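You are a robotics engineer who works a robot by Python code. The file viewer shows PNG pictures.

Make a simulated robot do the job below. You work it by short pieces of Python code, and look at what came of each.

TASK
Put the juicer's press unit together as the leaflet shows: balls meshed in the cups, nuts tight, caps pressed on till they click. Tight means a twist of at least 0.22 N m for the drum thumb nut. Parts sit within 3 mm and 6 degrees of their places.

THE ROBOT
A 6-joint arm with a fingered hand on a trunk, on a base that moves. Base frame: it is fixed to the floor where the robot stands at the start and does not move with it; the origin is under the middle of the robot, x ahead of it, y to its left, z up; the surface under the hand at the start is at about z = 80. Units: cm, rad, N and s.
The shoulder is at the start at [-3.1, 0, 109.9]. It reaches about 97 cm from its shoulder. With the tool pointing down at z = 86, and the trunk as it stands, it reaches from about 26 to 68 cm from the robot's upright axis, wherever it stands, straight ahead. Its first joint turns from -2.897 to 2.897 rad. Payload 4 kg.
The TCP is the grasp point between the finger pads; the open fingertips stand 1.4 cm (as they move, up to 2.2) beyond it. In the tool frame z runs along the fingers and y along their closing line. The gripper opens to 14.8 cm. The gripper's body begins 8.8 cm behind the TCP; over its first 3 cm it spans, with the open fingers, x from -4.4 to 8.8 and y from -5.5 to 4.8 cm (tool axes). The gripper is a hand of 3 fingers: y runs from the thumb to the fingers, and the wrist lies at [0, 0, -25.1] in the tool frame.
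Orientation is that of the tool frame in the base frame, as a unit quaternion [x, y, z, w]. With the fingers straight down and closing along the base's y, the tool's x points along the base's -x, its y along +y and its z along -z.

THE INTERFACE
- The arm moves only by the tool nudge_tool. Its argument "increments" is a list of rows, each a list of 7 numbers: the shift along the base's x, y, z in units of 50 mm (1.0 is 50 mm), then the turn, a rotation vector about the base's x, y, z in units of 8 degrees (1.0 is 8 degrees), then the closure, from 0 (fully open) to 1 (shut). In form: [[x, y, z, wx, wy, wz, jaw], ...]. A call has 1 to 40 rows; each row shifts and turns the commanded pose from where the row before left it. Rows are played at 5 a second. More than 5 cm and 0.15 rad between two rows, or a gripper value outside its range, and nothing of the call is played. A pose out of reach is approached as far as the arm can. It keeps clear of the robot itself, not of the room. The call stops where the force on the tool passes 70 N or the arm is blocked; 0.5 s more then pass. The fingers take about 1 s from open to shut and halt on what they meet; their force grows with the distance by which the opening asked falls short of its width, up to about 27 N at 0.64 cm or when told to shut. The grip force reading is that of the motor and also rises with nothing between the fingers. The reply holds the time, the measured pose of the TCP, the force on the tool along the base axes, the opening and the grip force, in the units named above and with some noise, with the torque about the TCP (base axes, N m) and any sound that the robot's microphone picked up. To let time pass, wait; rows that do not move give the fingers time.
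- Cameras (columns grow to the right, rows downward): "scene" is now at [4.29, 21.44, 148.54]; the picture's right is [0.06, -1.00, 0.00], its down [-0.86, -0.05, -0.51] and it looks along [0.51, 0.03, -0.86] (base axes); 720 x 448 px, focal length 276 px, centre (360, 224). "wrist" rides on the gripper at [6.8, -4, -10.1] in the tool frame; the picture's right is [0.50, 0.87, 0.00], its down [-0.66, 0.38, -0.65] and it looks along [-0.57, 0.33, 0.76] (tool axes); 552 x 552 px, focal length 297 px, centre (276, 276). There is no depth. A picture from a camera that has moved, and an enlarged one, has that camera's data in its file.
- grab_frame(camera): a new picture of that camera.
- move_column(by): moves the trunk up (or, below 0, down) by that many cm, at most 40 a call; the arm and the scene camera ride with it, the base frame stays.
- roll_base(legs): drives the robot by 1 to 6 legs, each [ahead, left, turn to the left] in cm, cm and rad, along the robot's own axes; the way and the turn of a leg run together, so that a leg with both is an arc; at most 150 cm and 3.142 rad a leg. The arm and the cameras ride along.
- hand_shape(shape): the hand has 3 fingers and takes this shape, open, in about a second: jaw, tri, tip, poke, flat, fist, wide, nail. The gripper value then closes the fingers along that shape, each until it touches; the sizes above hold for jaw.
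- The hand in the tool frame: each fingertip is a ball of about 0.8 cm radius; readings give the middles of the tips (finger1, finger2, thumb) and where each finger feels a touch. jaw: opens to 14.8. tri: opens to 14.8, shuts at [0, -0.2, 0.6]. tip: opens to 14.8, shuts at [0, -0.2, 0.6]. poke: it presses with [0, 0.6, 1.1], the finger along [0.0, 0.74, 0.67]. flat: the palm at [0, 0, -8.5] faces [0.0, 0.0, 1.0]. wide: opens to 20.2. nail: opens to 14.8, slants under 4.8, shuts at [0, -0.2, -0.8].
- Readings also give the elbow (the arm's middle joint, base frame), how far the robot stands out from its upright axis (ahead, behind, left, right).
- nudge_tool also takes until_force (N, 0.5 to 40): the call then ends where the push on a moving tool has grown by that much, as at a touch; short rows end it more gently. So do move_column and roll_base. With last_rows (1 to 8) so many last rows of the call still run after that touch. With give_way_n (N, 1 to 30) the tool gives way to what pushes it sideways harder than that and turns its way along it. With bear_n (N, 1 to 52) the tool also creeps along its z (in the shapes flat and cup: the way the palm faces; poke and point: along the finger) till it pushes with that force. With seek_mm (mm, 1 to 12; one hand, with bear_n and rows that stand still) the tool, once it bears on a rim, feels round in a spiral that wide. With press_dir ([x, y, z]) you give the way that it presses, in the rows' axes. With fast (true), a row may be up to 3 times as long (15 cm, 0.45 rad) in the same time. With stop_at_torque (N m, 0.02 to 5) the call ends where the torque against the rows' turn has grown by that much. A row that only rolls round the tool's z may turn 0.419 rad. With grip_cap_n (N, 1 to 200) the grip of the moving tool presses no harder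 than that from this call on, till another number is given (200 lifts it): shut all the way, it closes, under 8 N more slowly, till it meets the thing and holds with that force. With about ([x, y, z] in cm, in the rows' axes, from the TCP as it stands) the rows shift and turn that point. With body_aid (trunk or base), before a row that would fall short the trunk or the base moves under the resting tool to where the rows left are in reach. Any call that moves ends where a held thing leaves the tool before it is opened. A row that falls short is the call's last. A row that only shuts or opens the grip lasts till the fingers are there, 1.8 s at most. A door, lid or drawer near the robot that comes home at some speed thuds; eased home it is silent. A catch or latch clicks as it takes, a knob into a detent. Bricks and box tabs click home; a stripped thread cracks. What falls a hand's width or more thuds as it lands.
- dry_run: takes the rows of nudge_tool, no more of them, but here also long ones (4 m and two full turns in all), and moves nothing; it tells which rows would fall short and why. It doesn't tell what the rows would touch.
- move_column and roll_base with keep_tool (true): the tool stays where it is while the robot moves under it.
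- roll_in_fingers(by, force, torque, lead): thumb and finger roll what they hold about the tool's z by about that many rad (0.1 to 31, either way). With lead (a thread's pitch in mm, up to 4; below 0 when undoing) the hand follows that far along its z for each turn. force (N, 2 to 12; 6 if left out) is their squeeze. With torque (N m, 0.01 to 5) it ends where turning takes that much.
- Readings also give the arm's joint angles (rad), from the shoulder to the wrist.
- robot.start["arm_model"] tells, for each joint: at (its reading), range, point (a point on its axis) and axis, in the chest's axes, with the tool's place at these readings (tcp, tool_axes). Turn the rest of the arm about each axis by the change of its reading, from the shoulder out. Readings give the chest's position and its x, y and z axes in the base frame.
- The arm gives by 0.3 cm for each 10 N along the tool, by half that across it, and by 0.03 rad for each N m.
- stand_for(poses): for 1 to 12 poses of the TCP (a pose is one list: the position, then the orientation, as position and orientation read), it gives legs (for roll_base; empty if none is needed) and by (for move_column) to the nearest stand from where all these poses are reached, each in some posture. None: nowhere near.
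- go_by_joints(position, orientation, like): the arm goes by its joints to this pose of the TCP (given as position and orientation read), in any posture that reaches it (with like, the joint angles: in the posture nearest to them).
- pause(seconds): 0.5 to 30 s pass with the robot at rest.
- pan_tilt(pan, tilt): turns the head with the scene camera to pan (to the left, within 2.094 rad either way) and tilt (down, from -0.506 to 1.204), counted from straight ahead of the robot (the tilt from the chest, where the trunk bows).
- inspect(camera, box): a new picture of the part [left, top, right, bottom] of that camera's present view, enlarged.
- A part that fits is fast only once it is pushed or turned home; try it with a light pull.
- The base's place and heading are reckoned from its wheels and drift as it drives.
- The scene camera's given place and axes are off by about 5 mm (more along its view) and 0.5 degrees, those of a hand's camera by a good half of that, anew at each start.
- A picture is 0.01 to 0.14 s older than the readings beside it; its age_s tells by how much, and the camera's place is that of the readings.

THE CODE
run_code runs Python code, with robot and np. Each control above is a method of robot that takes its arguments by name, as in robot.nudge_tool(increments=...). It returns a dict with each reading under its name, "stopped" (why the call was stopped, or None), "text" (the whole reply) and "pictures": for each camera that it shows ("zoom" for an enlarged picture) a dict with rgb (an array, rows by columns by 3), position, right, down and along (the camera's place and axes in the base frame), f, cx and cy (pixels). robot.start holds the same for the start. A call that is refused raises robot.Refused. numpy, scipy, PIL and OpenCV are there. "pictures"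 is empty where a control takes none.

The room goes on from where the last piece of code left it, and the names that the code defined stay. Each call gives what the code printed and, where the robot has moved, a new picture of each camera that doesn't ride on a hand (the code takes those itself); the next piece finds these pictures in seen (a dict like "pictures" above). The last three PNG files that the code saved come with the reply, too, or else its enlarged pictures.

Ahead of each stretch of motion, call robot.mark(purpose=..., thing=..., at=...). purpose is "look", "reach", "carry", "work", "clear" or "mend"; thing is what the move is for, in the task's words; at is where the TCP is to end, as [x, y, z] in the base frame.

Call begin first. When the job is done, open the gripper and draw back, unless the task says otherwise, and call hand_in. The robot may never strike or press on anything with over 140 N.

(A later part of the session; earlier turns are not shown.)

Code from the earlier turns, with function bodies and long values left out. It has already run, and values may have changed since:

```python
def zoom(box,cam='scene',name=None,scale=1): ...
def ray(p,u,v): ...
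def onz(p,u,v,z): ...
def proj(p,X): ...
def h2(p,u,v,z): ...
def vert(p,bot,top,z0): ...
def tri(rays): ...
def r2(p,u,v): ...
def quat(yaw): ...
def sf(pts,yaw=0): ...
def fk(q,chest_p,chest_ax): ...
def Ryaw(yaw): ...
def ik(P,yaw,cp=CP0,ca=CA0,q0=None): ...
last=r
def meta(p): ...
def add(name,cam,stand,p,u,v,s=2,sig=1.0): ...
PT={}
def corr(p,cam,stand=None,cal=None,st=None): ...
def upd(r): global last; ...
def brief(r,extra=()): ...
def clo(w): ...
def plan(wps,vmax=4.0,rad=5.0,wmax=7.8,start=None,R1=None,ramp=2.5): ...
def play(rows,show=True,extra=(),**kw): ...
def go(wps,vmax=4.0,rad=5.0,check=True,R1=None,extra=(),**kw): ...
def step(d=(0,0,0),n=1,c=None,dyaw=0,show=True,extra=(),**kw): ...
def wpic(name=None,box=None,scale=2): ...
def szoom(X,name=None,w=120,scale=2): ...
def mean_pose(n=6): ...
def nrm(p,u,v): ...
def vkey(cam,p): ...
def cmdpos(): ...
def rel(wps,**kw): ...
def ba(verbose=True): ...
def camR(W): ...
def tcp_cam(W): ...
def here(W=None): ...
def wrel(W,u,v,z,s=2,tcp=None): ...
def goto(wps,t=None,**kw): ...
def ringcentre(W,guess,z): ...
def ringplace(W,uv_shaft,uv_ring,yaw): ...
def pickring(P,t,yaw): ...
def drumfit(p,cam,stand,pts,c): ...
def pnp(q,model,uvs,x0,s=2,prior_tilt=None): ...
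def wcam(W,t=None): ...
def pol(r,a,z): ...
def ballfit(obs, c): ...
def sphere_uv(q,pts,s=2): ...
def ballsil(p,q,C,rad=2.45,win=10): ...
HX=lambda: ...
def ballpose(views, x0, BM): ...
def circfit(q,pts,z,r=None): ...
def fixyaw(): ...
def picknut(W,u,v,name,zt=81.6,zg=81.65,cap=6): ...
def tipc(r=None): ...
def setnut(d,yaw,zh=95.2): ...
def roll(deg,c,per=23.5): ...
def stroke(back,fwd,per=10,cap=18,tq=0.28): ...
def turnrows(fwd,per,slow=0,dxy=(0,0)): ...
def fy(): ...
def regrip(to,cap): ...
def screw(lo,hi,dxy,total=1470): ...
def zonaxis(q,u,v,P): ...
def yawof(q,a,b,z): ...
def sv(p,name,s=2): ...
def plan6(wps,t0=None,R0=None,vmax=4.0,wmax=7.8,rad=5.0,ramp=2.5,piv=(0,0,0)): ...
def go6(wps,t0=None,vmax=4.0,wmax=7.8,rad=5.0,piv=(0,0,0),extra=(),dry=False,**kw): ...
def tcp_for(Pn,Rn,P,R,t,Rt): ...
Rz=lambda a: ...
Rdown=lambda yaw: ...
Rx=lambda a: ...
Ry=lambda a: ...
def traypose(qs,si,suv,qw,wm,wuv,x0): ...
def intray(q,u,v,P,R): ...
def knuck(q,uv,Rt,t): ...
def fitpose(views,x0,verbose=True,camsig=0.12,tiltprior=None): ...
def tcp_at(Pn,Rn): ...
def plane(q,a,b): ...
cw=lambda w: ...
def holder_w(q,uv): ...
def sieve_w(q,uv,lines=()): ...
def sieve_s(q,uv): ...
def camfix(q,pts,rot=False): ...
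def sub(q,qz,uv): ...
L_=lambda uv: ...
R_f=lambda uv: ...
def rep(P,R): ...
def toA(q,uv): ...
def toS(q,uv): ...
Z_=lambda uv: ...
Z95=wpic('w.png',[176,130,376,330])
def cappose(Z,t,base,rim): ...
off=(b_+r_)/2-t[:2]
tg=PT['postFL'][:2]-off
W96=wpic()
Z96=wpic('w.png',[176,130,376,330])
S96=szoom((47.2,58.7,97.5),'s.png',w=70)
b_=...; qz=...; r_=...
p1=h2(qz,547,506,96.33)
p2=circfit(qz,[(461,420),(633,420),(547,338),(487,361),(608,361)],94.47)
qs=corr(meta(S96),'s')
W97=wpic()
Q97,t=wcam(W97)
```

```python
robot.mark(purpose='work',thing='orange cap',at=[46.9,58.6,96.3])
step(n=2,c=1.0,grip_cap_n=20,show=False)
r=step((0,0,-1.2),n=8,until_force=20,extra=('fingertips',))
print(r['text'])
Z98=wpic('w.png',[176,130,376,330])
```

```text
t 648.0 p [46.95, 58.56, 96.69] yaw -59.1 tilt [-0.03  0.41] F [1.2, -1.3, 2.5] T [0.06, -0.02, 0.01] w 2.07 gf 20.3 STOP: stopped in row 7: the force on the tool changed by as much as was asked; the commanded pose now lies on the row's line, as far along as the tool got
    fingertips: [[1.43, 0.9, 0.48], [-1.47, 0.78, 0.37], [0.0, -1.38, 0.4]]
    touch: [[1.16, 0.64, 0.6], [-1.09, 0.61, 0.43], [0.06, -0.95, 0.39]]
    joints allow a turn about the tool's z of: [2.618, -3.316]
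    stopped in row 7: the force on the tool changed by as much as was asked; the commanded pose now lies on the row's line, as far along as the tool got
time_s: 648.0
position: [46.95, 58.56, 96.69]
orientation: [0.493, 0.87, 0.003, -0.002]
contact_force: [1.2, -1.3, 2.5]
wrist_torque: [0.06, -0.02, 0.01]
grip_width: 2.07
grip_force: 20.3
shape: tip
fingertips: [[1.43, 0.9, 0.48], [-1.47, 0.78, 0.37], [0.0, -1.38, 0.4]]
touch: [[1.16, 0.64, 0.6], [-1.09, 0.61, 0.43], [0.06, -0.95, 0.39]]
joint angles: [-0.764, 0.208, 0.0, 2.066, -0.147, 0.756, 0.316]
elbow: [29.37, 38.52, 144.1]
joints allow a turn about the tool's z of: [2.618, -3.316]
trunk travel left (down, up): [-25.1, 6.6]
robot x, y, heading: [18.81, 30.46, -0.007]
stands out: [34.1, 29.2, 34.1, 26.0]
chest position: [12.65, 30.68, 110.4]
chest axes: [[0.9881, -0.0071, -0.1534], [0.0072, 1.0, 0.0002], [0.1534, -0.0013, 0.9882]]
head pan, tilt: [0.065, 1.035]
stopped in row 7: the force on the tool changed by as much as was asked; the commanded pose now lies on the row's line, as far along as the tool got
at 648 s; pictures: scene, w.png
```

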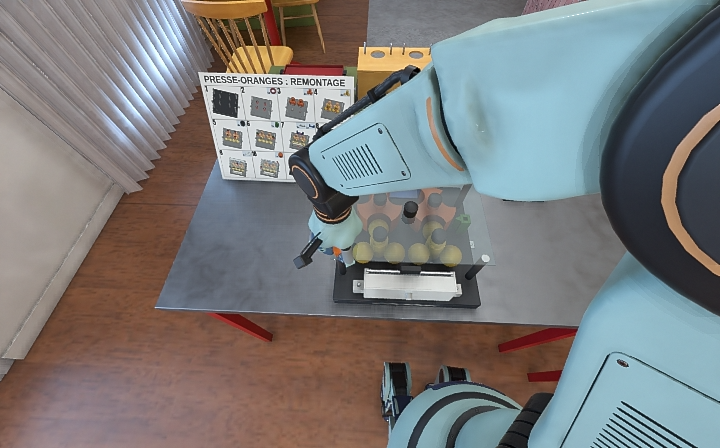

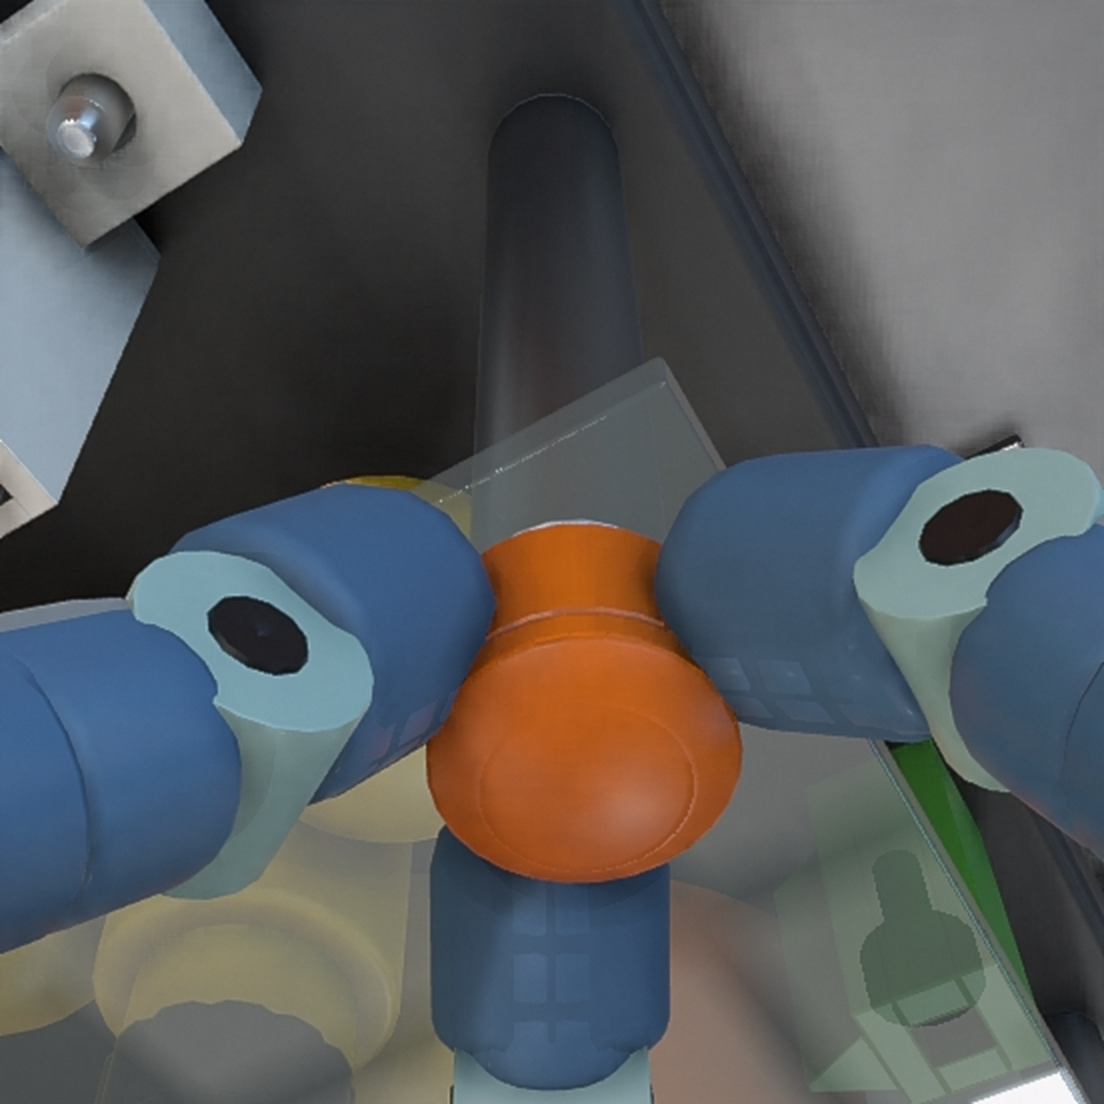

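```python
r=step(n=5,c=1.0,bear_n=28,grip_cap_n=24,extra=('fingertips',))
print([k for k in r.keys()])
Z99=wpic('w.png',[176,130,376,330])
```

```text
t 649.1 p [46.89, 58.54, 96.46] yaw -59.0 tilt [0.11 0.2 ] F [-0.7, -1.7, 27.0] T [0.04, 0.09, 0.01] w 2.14 gf 24.0  
    mean force: [0.25, -0.68, 22.08]
    fingertips: [[1.54, 0.94, 0.4], [-1.49, 0.8, 0.45], [0.0, -1.38, 0.4]]
    touch: [[1.22, 0.7, 0.77], [-1.02, 0.7, 0.57], [0.02, -1.1, 0.74]]
    joints allow a turn about the tool's z of: [2.618, -3.316]
['stopped', 'text', 'time_s', 'position', 'orientation', 'contact_force', 'mean force', 'wrist_torque', 'grip_width', 'grip_force', 'shape', 'fingertips', 'touch', 'joint angles', 'elbow', "joints allow a turn about the tool's z of", 'trunk travel left (down, up)', 'robot x, y, heading', 'stands out', 'chest position', 'chest axes', 'head pan, tilt', 'pictures']
at 649 s; pictures: scene, w.png
```

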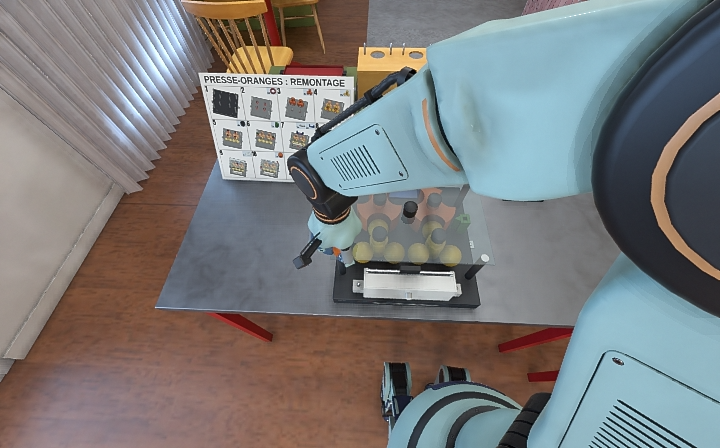

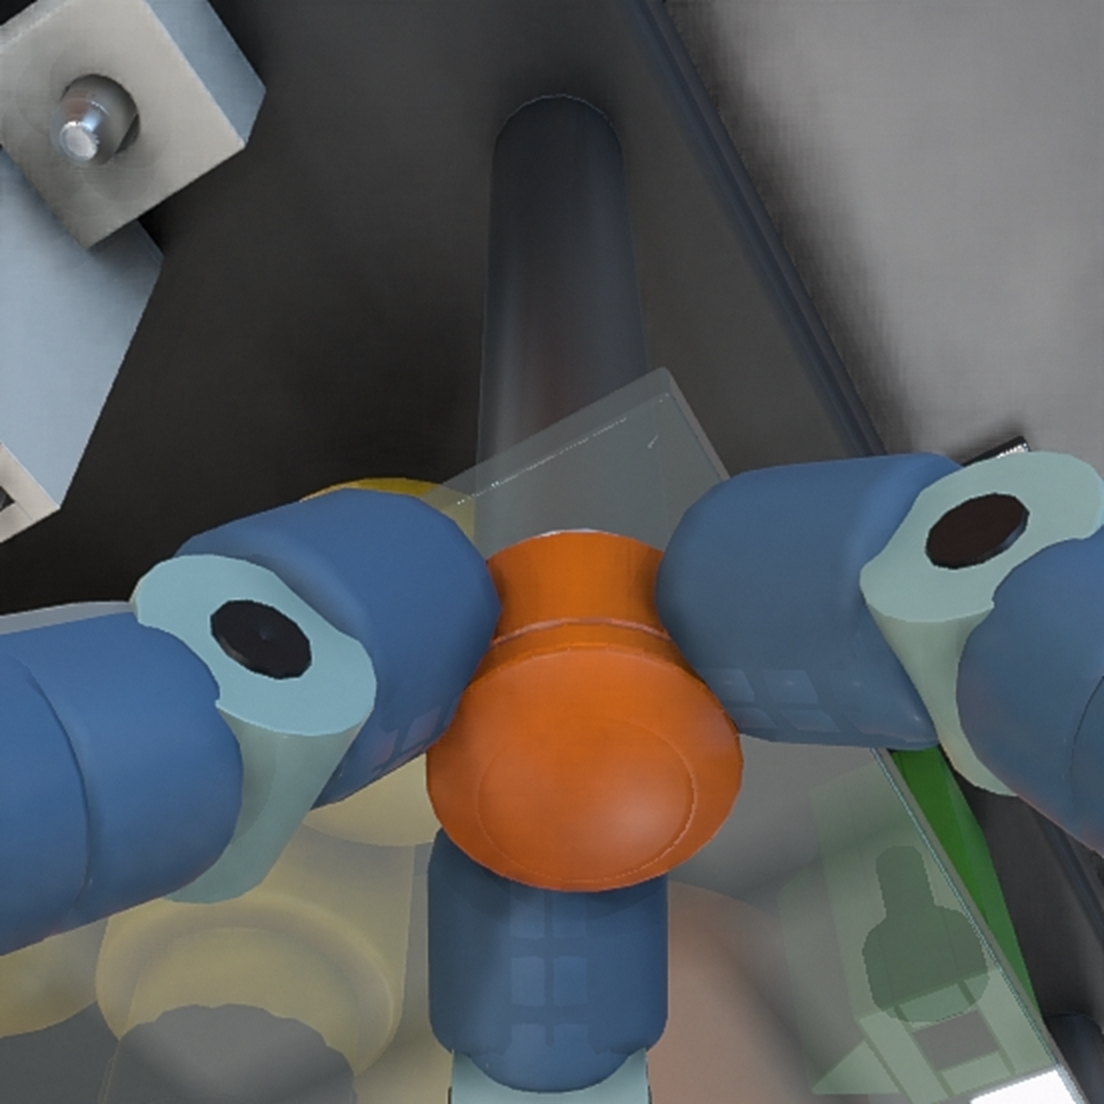

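```python
import inspect as _i
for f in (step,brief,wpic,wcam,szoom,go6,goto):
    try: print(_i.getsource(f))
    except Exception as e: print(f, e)
print(last['text'])
wpic('a',[176,130,376,330])
szoom([47.2,58.7,96],'b',60)
```

```text
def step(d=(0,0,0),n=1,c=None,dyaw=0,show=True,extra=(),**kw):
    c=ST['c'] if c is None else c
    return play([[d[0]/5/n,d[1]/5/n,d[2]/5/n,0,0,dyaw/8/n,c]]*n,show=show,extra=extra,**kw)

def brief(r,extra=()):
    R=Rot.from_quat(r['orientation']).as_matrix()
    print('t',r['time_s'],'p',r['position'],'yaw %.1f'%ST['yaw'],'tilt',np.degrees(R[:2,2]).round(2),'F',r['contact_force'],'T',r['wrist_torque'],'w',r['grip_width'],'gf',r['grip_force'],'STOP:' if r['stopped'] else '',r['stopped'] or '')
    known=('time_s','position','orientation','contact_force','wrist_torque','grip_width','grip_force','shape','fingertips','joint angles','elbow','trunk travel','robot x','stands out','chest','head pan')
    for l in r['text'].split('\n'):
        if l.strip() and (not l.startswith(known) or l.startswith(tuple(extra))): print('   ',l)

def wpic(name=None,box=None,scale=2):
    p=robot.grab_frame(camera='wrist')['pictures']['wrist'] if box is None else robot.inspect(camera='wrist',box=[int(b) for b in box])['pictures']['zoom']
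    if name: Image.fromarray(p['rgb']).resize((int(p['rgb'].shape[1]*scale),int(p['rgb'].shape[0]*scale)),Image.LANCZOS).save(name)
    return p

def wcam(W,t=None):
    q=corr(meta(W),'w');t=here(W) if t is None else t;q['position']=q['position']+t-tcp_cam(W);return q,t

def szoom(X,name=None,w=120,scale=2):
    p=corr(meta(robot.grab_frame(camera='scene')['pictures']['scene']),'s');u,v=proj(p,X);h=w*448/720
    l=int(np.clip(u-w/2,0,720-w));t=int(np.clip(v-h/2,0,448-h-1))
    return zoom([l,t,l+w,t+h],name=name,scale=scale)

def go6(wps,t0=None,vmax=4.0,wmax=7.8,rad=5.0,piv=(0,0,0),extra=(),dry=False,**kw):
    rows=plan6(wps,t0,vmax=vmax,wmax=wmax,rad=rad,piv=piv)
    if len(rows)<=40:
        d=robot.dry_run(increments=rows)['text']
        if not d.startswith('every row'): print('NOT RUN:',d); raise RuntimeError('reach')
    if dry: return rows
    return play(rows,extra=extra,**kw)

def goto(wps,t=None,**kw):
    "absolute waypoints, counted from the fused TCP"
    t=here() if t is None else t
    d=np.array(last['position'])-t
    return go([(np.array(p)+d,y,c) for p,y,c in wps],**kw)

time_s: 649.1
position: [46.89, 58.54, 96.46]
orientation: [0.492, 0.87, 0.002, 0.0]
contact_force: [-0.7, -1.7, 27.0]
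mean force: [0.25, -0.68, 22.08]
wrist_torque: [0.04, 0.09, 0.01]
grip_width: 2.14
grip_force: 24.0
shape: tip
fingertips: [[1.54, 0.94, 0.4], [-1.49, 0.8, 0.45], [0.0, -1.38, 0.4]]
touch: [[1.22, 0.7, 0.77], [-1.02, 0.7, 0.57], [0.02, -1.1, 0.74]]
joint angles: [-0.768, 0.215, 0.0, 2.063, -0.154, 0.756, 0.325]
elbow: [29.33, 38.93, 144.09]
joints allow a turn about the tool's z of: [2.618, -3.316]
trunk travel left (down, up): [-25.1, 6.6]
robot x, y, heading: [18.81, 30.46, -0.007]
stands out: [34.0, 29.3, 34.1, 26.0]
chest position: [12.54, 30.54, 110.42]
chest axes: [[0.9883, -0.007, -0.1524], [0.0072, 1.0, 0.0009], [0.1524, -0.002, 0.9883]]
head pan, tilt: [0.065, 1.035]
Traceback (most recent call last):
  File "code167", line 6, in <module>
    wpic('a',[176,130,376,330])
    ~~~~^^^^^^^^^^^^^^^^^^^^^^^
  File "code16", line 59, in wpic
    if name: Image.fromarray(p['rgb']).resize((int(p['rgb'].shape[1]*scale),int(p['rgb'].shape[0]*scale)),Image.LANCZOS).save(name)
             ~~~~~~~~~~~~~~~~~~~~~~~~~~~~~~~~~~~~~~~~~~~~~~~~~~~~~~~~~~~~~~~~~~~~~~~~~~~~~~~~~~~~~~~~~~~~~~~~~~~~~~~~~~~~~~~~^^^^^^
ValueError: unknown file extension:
at 649 s; pictures: 1331_zoom.png
```

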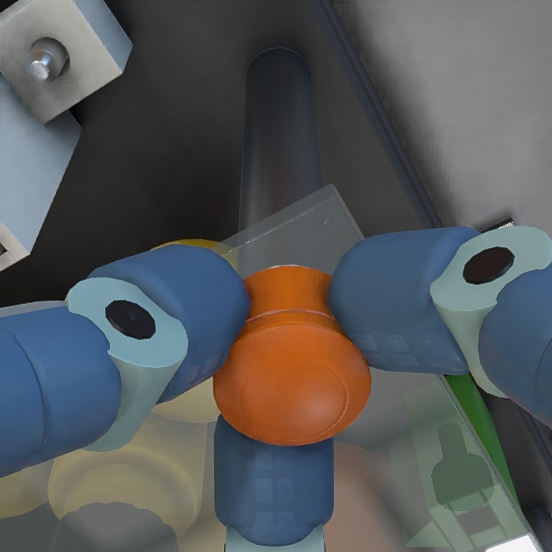

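```python
import os,glob
print([f for f in sorted(glob.glob('*.png')) if not f[0].isdigit()][:200])
szoom([47.2,58.7,96],'b.png',60)
wpic('a.png')
```

```text
['a.png', 'b.png', 'c.png', 's.png', 'sc.png', 'w.png', 'w2.png']
at 649 s; pictures: b.png, a.png
```

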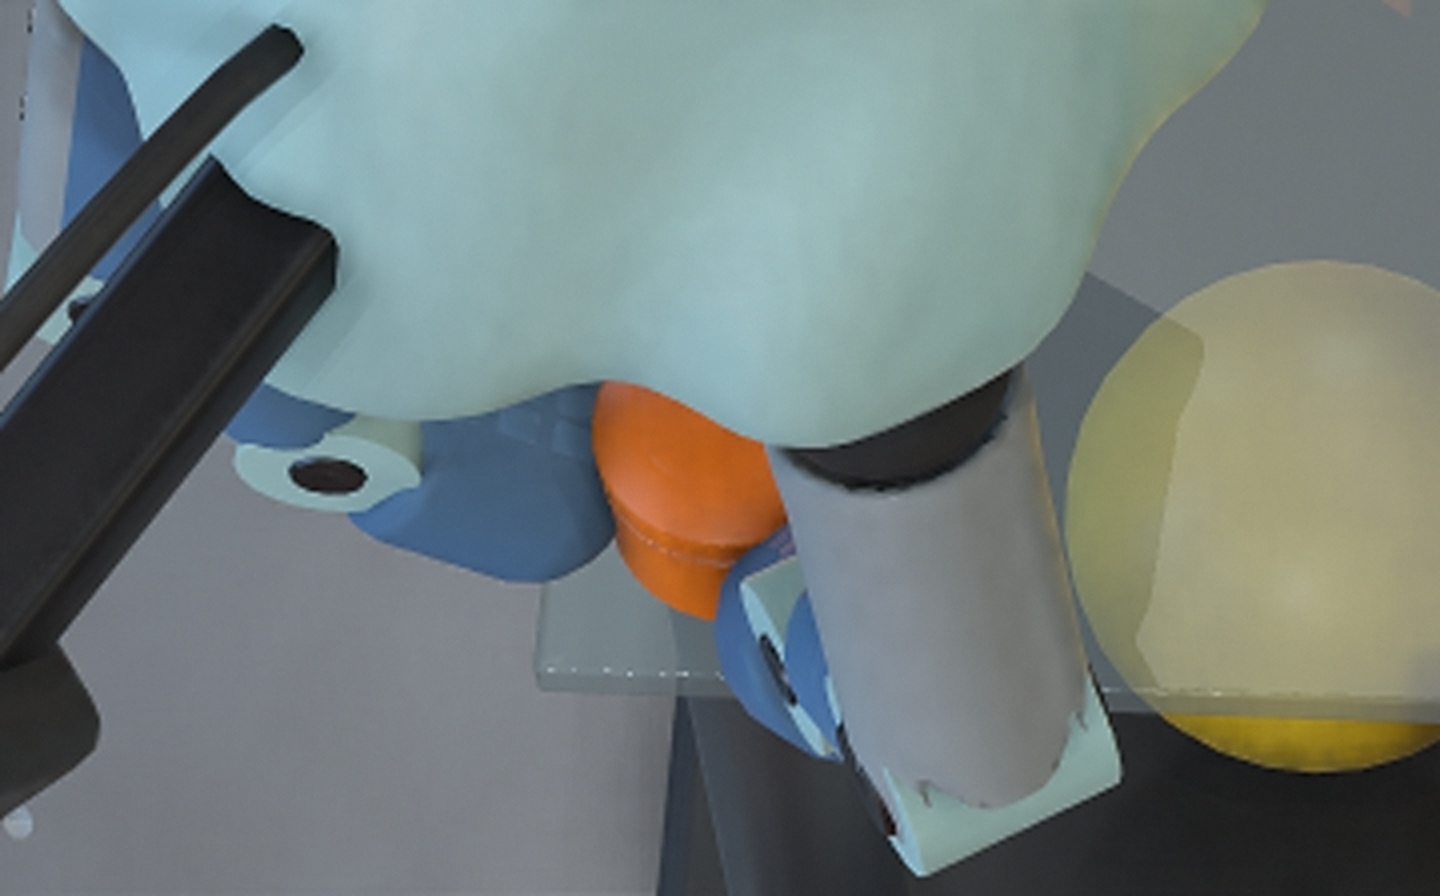

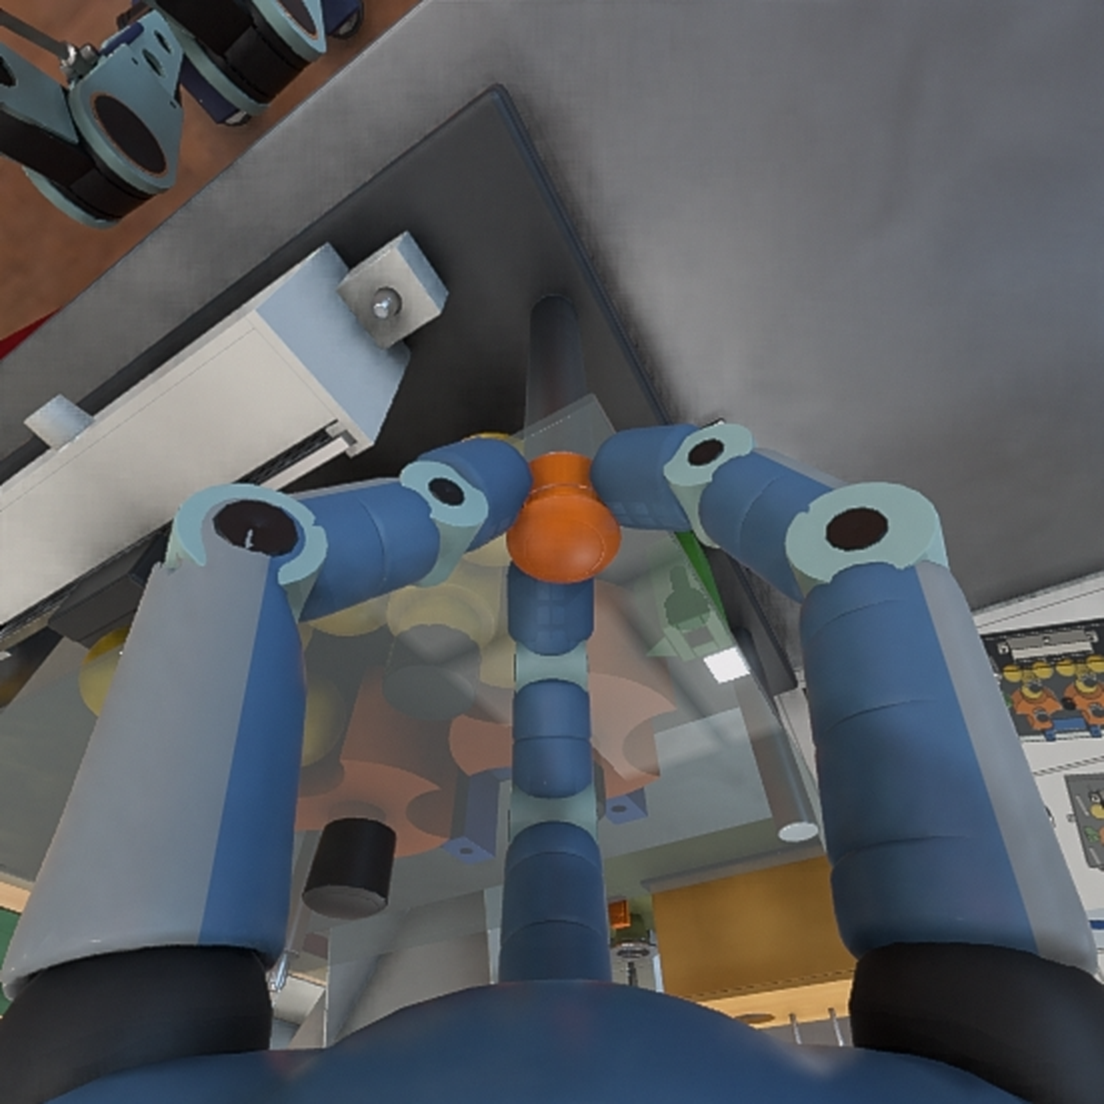

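```python
robot.mark(purpose='work',thing='cap on the front left post (light pull to try it)',at=[46.9,58.55,96.8])
r=play([[0,0,0.35/5,0,0,0,1.0]]*2+[[0,0,0,0,0,0,1.0]]*2,extra=('fingertips',))
```

```text
t 650.0 p [46.91, 58.55, 96.47] yaw -59.0 tilt [0.06 0.1 ] F [-0.4, -0.7, 11.5] T [0.0, 0.05, 0.02] w 2.13 gf 24.1  
    mean force: [-0.11, -0.03, 11.27]
    fingertips: [[1.54, 0.94, 0.4], [-1.57, 0.68, 0.42], [0.0, -1.38, 0.4]]
    touch: [[1.17, 0.59, 0.63], [-0.98, 0.68, 0.45], [-0.01, -0.98, 0.48]]
    joints allow a turn about the tool's z of: [2.618, -3.316]
at 650 s; pictures: scene
```

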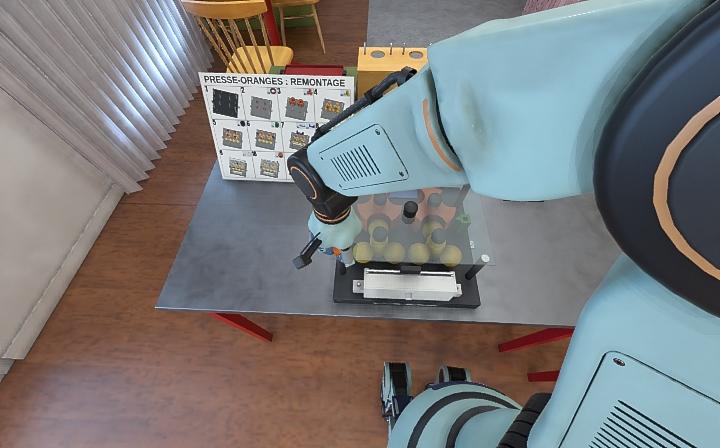

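```python
r=play([[0,0,0.3/5,0,0,0,1.0]]*2+[[0,0,0,0,0,0,1.0]]*2,extra=('fingertips',))
W=wpic('a.png',[176,130,376,330])
```

```text
t 650.9 p [46.92, 58.61, 96.83] yaw -59.1 tilt [-0.06 -0.1 ] F [1.7, -0.1, 0.4] T [0.0, -0.01, 0.07] w 2.12 gf 23.8  
    mean force: [1.56, 0.04, 0.07]
    fingertips: [[1.39, 0.87, 0.52], [-1.57, 0.68, 0.42], [0.0, -1.38, 0.4]]
    touch: [[1.1, 0.71, 0.37], [-1.02, 0.73, 0.39], [-0.07, -0.89, 0.4]]
    joints allow a turn about the tool's z of: [2.618, -3.316]
at 651 s; pictures: scene, a.png
```

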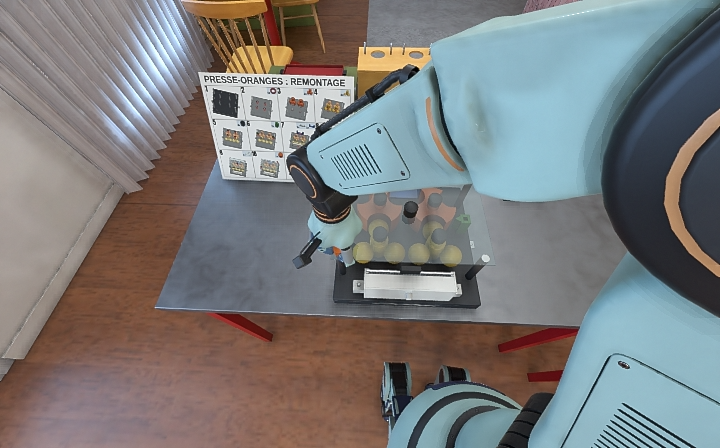

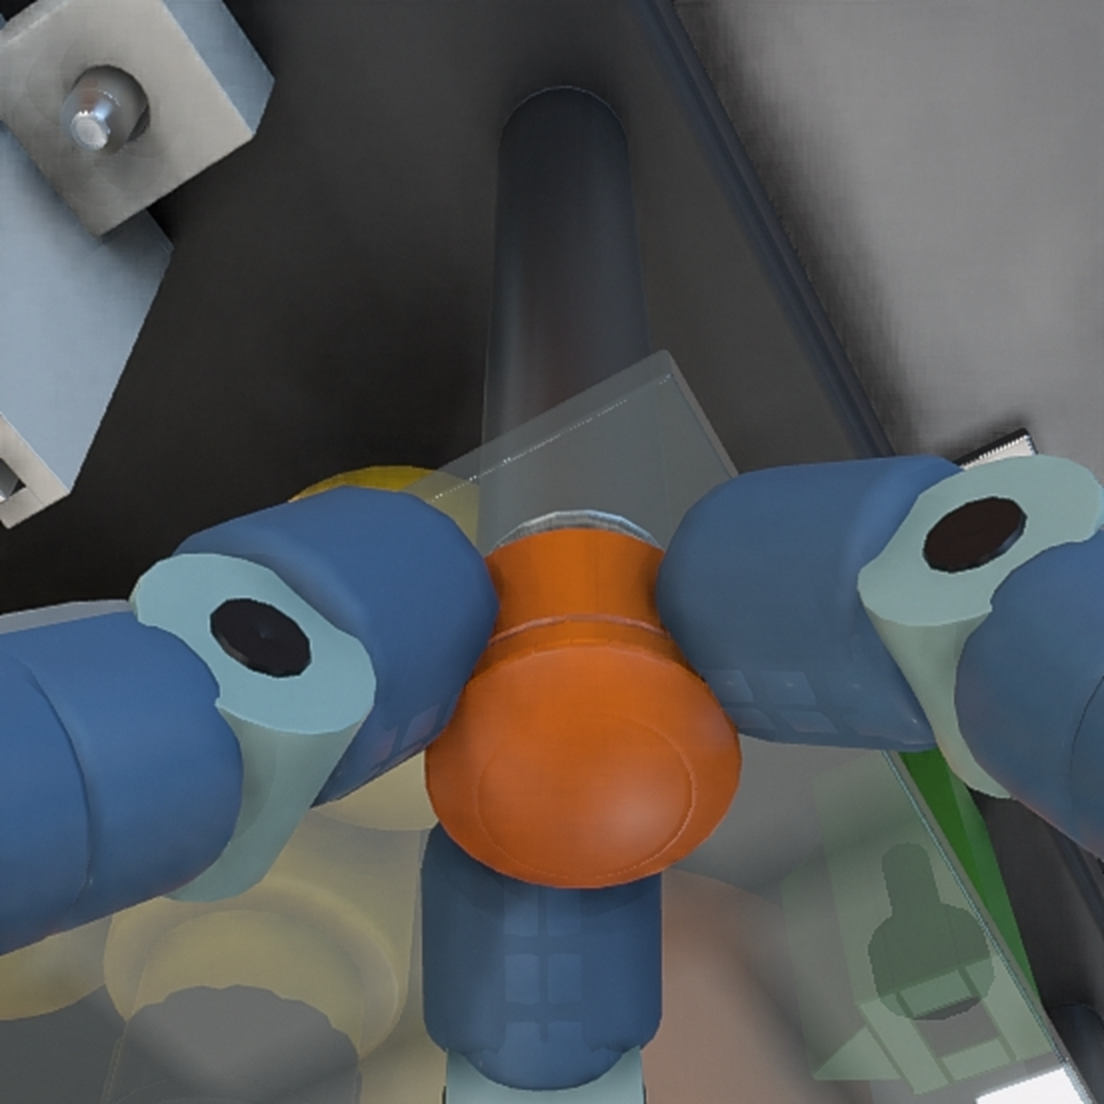

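```python
robot.mark(purpose='work',thing='cap on the front left post (press it home from above)',at=[47.18,58.74,98.3])
co=clo(3.6)
rows=[[0,0,-0.28/5,0,0,0,1.0],[0,0,0,0,0,0,co],[0,0,0.8/5,0,0,0,co],[0.13/5,0.07/5,1.0/5,0,0,0,co],[0.13/5,0.07/5,0.9/5,0,0,0,co],[0,0,0,0,0,0,1.0]]
r=play(rows,extra=('fingertips',),grip_cap_n=24)
W=wpic('a.png',[176,110,376,310])
```

```text
t 654.8 p [47.22, 58.84, 99.32] yaw -59.1 tilt [-0.06 -0.1 ] F [0.1, 0.5, 1.3] T [0.01, 0.02, -0.01] w 0.0 gf 16.7  
    fingertips: [[0.65, 0.36, 0.8], [-0.72, 0.43, 0.64], [-0.02, -0.61, 0.76]]
    joints allow a turn about the tool's z of: [2.618, -3.316]
at 655 s; pictures: scene, a.png
```

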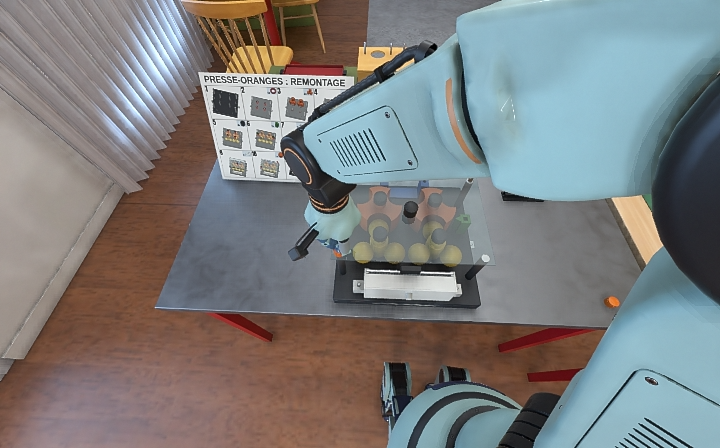

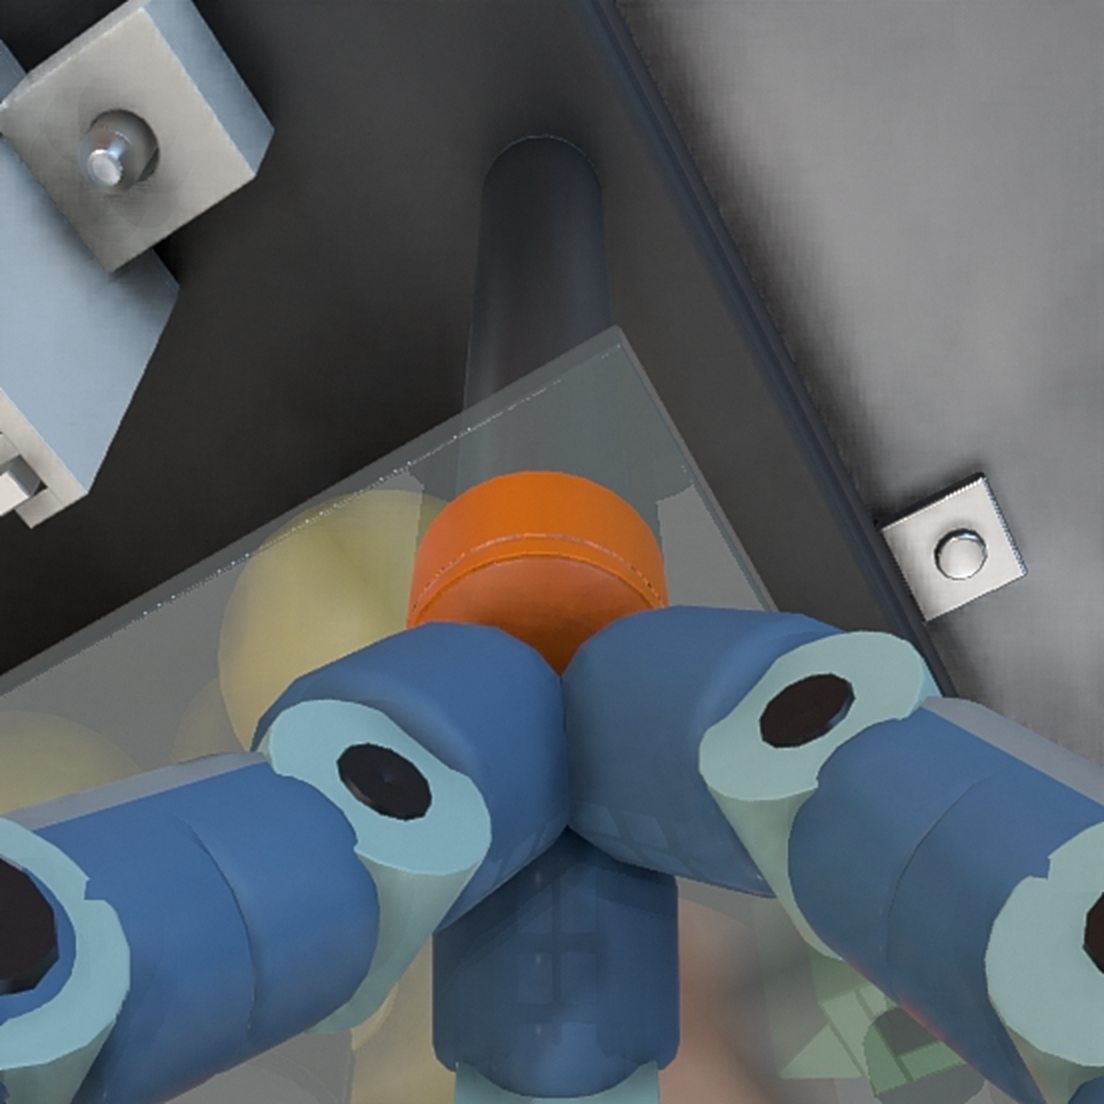

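```python
q,t=wcam(W);print(t)
bp=[(418,555),(435,520),(470,488),(535,470),(600,487),(640,520),(657,552)]
for z in (95.0,95.2,95.4): print(z,circfit(q,bp,z,r=1.18))
rp=[(414,622),(450,586),(500,560),(535,554),(590,565),(635,595)]
for z in (96.5,96.7,96.9): print(z,circfit(q,rp,z,r=1.18))
```

```text
[47.2  58.79 99.32]
95.0 (array([47.3 , 58.55,  1.5 ]), np.float64(0.009198339559293833))
95.2 (array([47.22, 58.6 ,  1.5 ]), np.float64(0.013532373394780528))
95.4 (array([47.15, 58.64,  1.5 ]), np.float64(0.023201557306547382))
96.5 (array([47.34, 58.52,  1.5 ]), np.float64(0.023235111707770484))
96.7 (array([47.25, 58.57,  1.5 ]), np.float64(0.02261076317012778))
96.9 (array([47.16, 58.62,  1.5 ]), np.float64(0.021924598675482132))
at 655 s; pictures: scene
```

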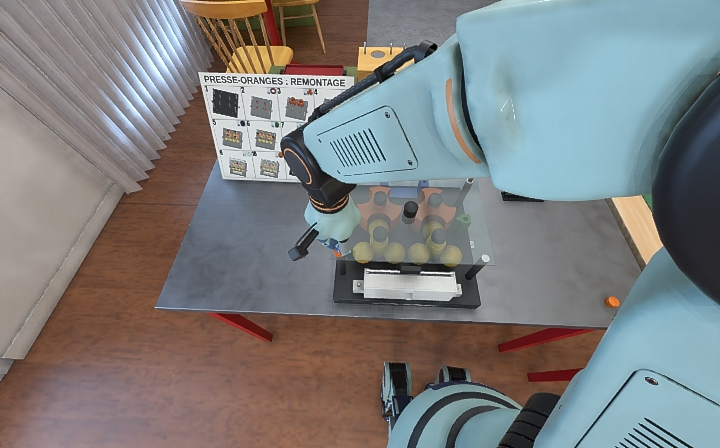

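```python
r=step((0,-0.15,-1.3),n=4,c=1.0,until_force=4,extra=('fingertips',))
r=step(n=8,c=1.0,bear_n=30,extra=('fingertips',))
print(r['text'])
W=wpic('a.png',[176,110,376,310])
```

```text
t 656.2 p [47.18, 58.5, 98.71] yaw -59.1 tilt [-0.06 -0.1 ] F [0.9, 0.1, 0.6] T [0.02, 0.0, 0.0] w 0.0 gf 23.9 STOP: stopped in row 4: the force on the tool changed by as much as was asked; the commanded pose now lies on the row's line, as far along as the tool got
    fingertips: [[0.49, 0.5, 0.58], [-0.56, 0.39, 0.54], [0.04, -0.36, 0.61]]
    joints allow a turn about the tool's z of: [2.618, -3.316]
    stopped in row 4: the force on the tool changed by as much as was asked; the commanded pose now lies on the row's line, as far along as the tool got
t 658.0 p [47.18, 58.65, 98.48] yaw -59.1 tilt [0.07 0.36] F [-1.2, -1.0, 27.9] T [0.0, 0.08, -0.02] w 0.0 gf 24.6  
    mean force: [-0.84, -1.0, 25.27]
    fingertips: [[0.49, 0.5, 0.58], [-0.62, 0.38, 0.52], [0.04, -0.36, 0.61]]
    joints allow a turn about the tool's z of: [2.618, -3.316]
    heard: snap
time_s: 658.0
position: [47.18, 58.65, 98.48]
orientation: [0.493, 0.87, 0.003, -0.001]
contact_force: [-1.2, -1.0, 27.9]
mean force: [-0.84, -1.0, 25.27]
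wrist_torque: [0.0, 0.08, -0.02]
grip_width: 0.0
grip_force: 24.6
shape: tip
fingertips: [[0.49, 0.5, 0.58], [-0.62, 0.38, 0.52], [0.04, -0.36, 0.61]]
joint angles: [-0.771, 0.183, 0.0, 2.035, -0.145, 0.813, 0.316]
elbow: [28.72, 37.84, 144.66]
joints allow a turn about the tool's z of: [2.618, -3.316]
trunk travel left (down, up): [-25.1, 6.6]
robot x, y, heading: [18.81, 30.46, -0.007]
stands out: [34.2, 29.3, 34.2, 26.0]
chest position: [12.51, 30.72, 110.34]
chest axes: [[0.9883, -0.0069, -0.1523], [0.0072, 1.0, 0.001], [0.1523, -0.0021, 0.9883]]
head pan, tilt: [0.065, 1.035]
heard: snap
at 658 s; pictures: scene, a.png
```

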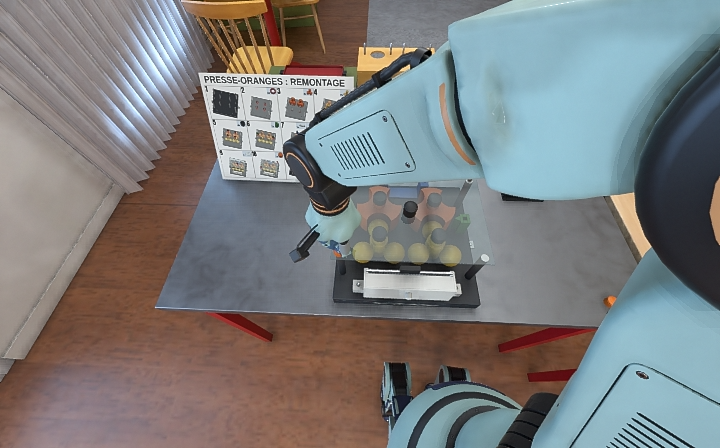

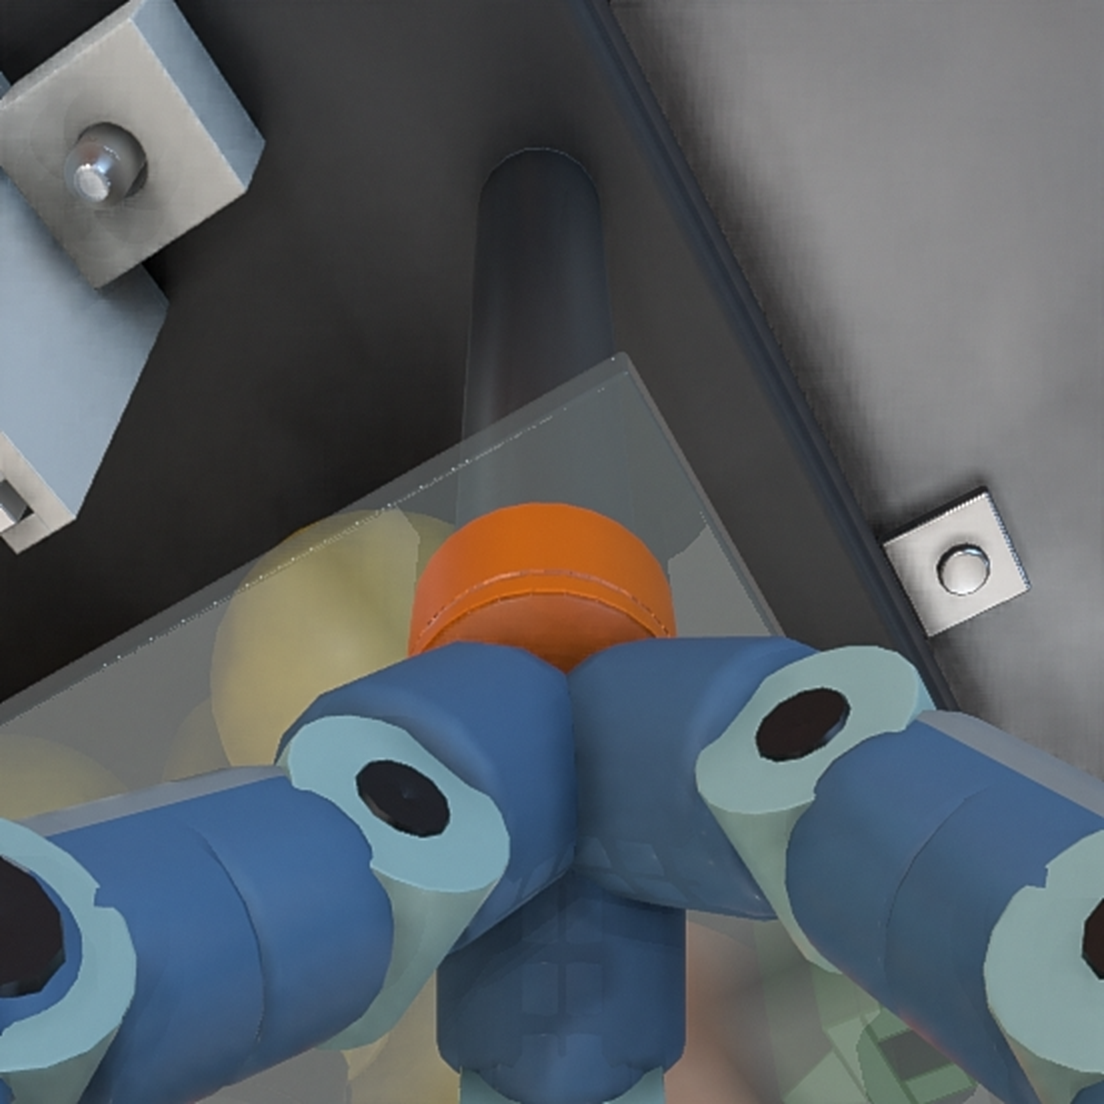

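```python
robot.mark(purpose='reach',thing='second cap',at=[44.4,-6.95,84.3])
r=step((0,0,2.4),n=2,c=1.0,show=False)
co=clo(3.8)
r=goto([((47.0,56,104),None,1.0),((44.8,16,103),None,co),((44.4,-6.95,91),None,co),((44.4,-6.95,84.3),None,co)],t=np.array(last['position']))
W=wpic('a.png',[176,130,376,330])
W2=wpic('b.png')
```

```text
t 663.6 p [44.53, -7.14, 84.02] yaw -58.9 tilt [0. 0.] F [-1.3, 0.3, 0.7] T [-0.01, 0.02, -0.01] w 3.84 gf 0.0  
    joints allow a turn about the tool's z of: [4.538, -1.222]
at 664 s; pictures: scene, a.png, b.png
```

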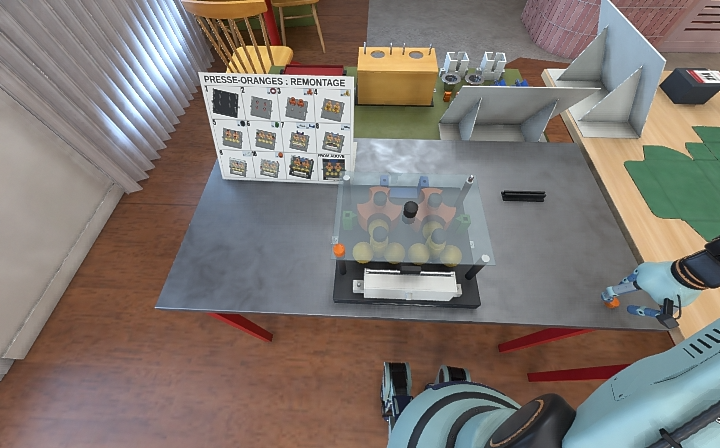

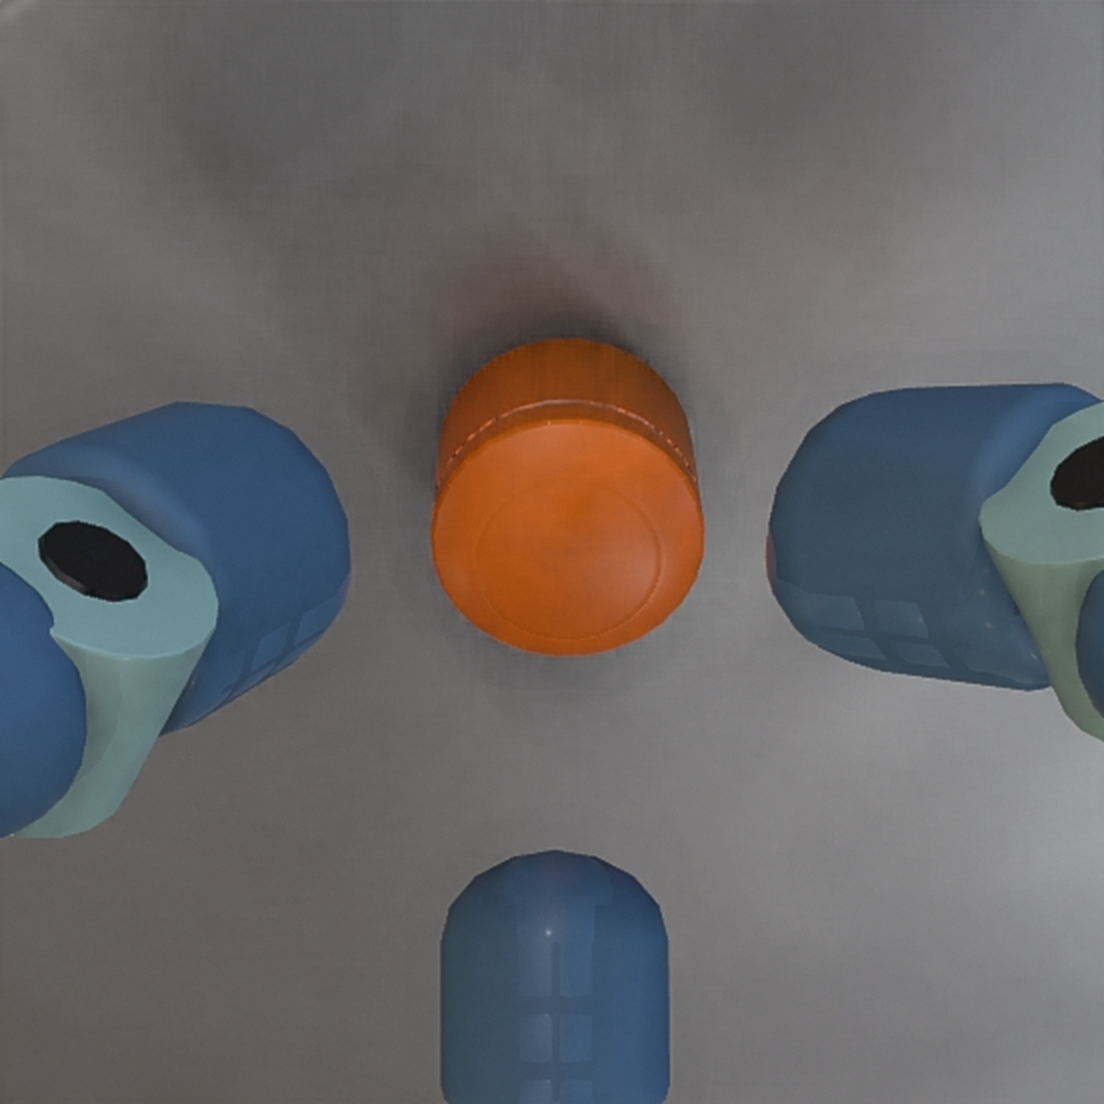

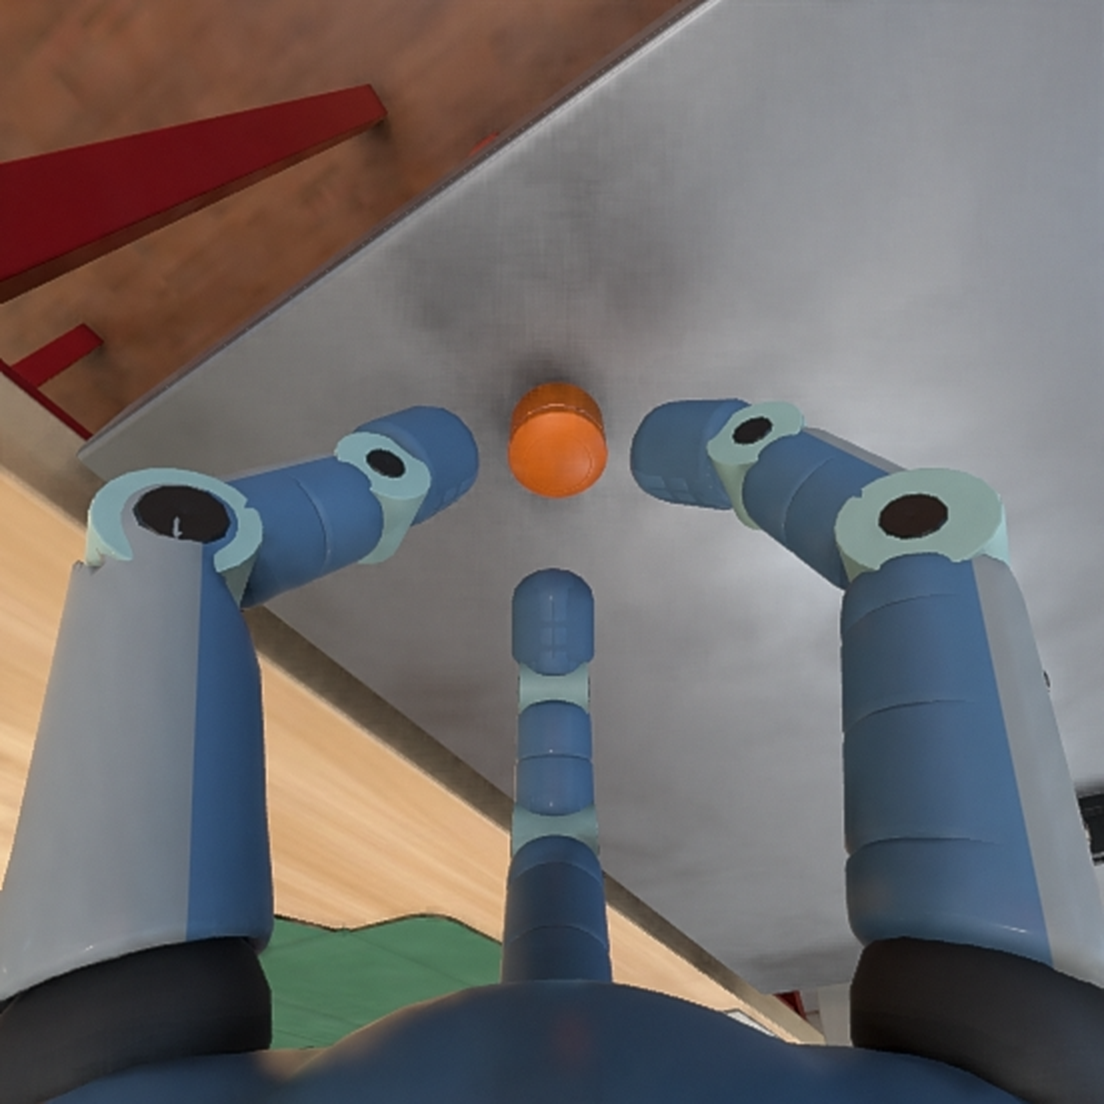

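```python
q,t=wcam(W);print(t)
bp=[(442,425),(465,385),(510,351),(567,337),(620,349),(665,385),(688,425)]
print(circfit(q,bp,79.98,r=1.18))
rp=[(432,530),(450,475),(500,432),(565,418),(630,433),(680,475),(704,540),(680,605),(630,643),(567,656),(500,640),(450,595)]
print(circfit(q,rp,81.5))
z1=zoom([250,148,354,184],name='a.png',scale=2)
z2=zoom([320,160,510,280],name='b.png',scale=2)
```

```text
[44.48 -7.09 84.14]
(array([44.46, -6.96,  1.5 ]), np.float64(0.014912268117497351))
(array([44.47, -6.96,  1.19]), np.float64(0.029139167503719587))
at 664 s; pictures: scene, a.png, b.png
```

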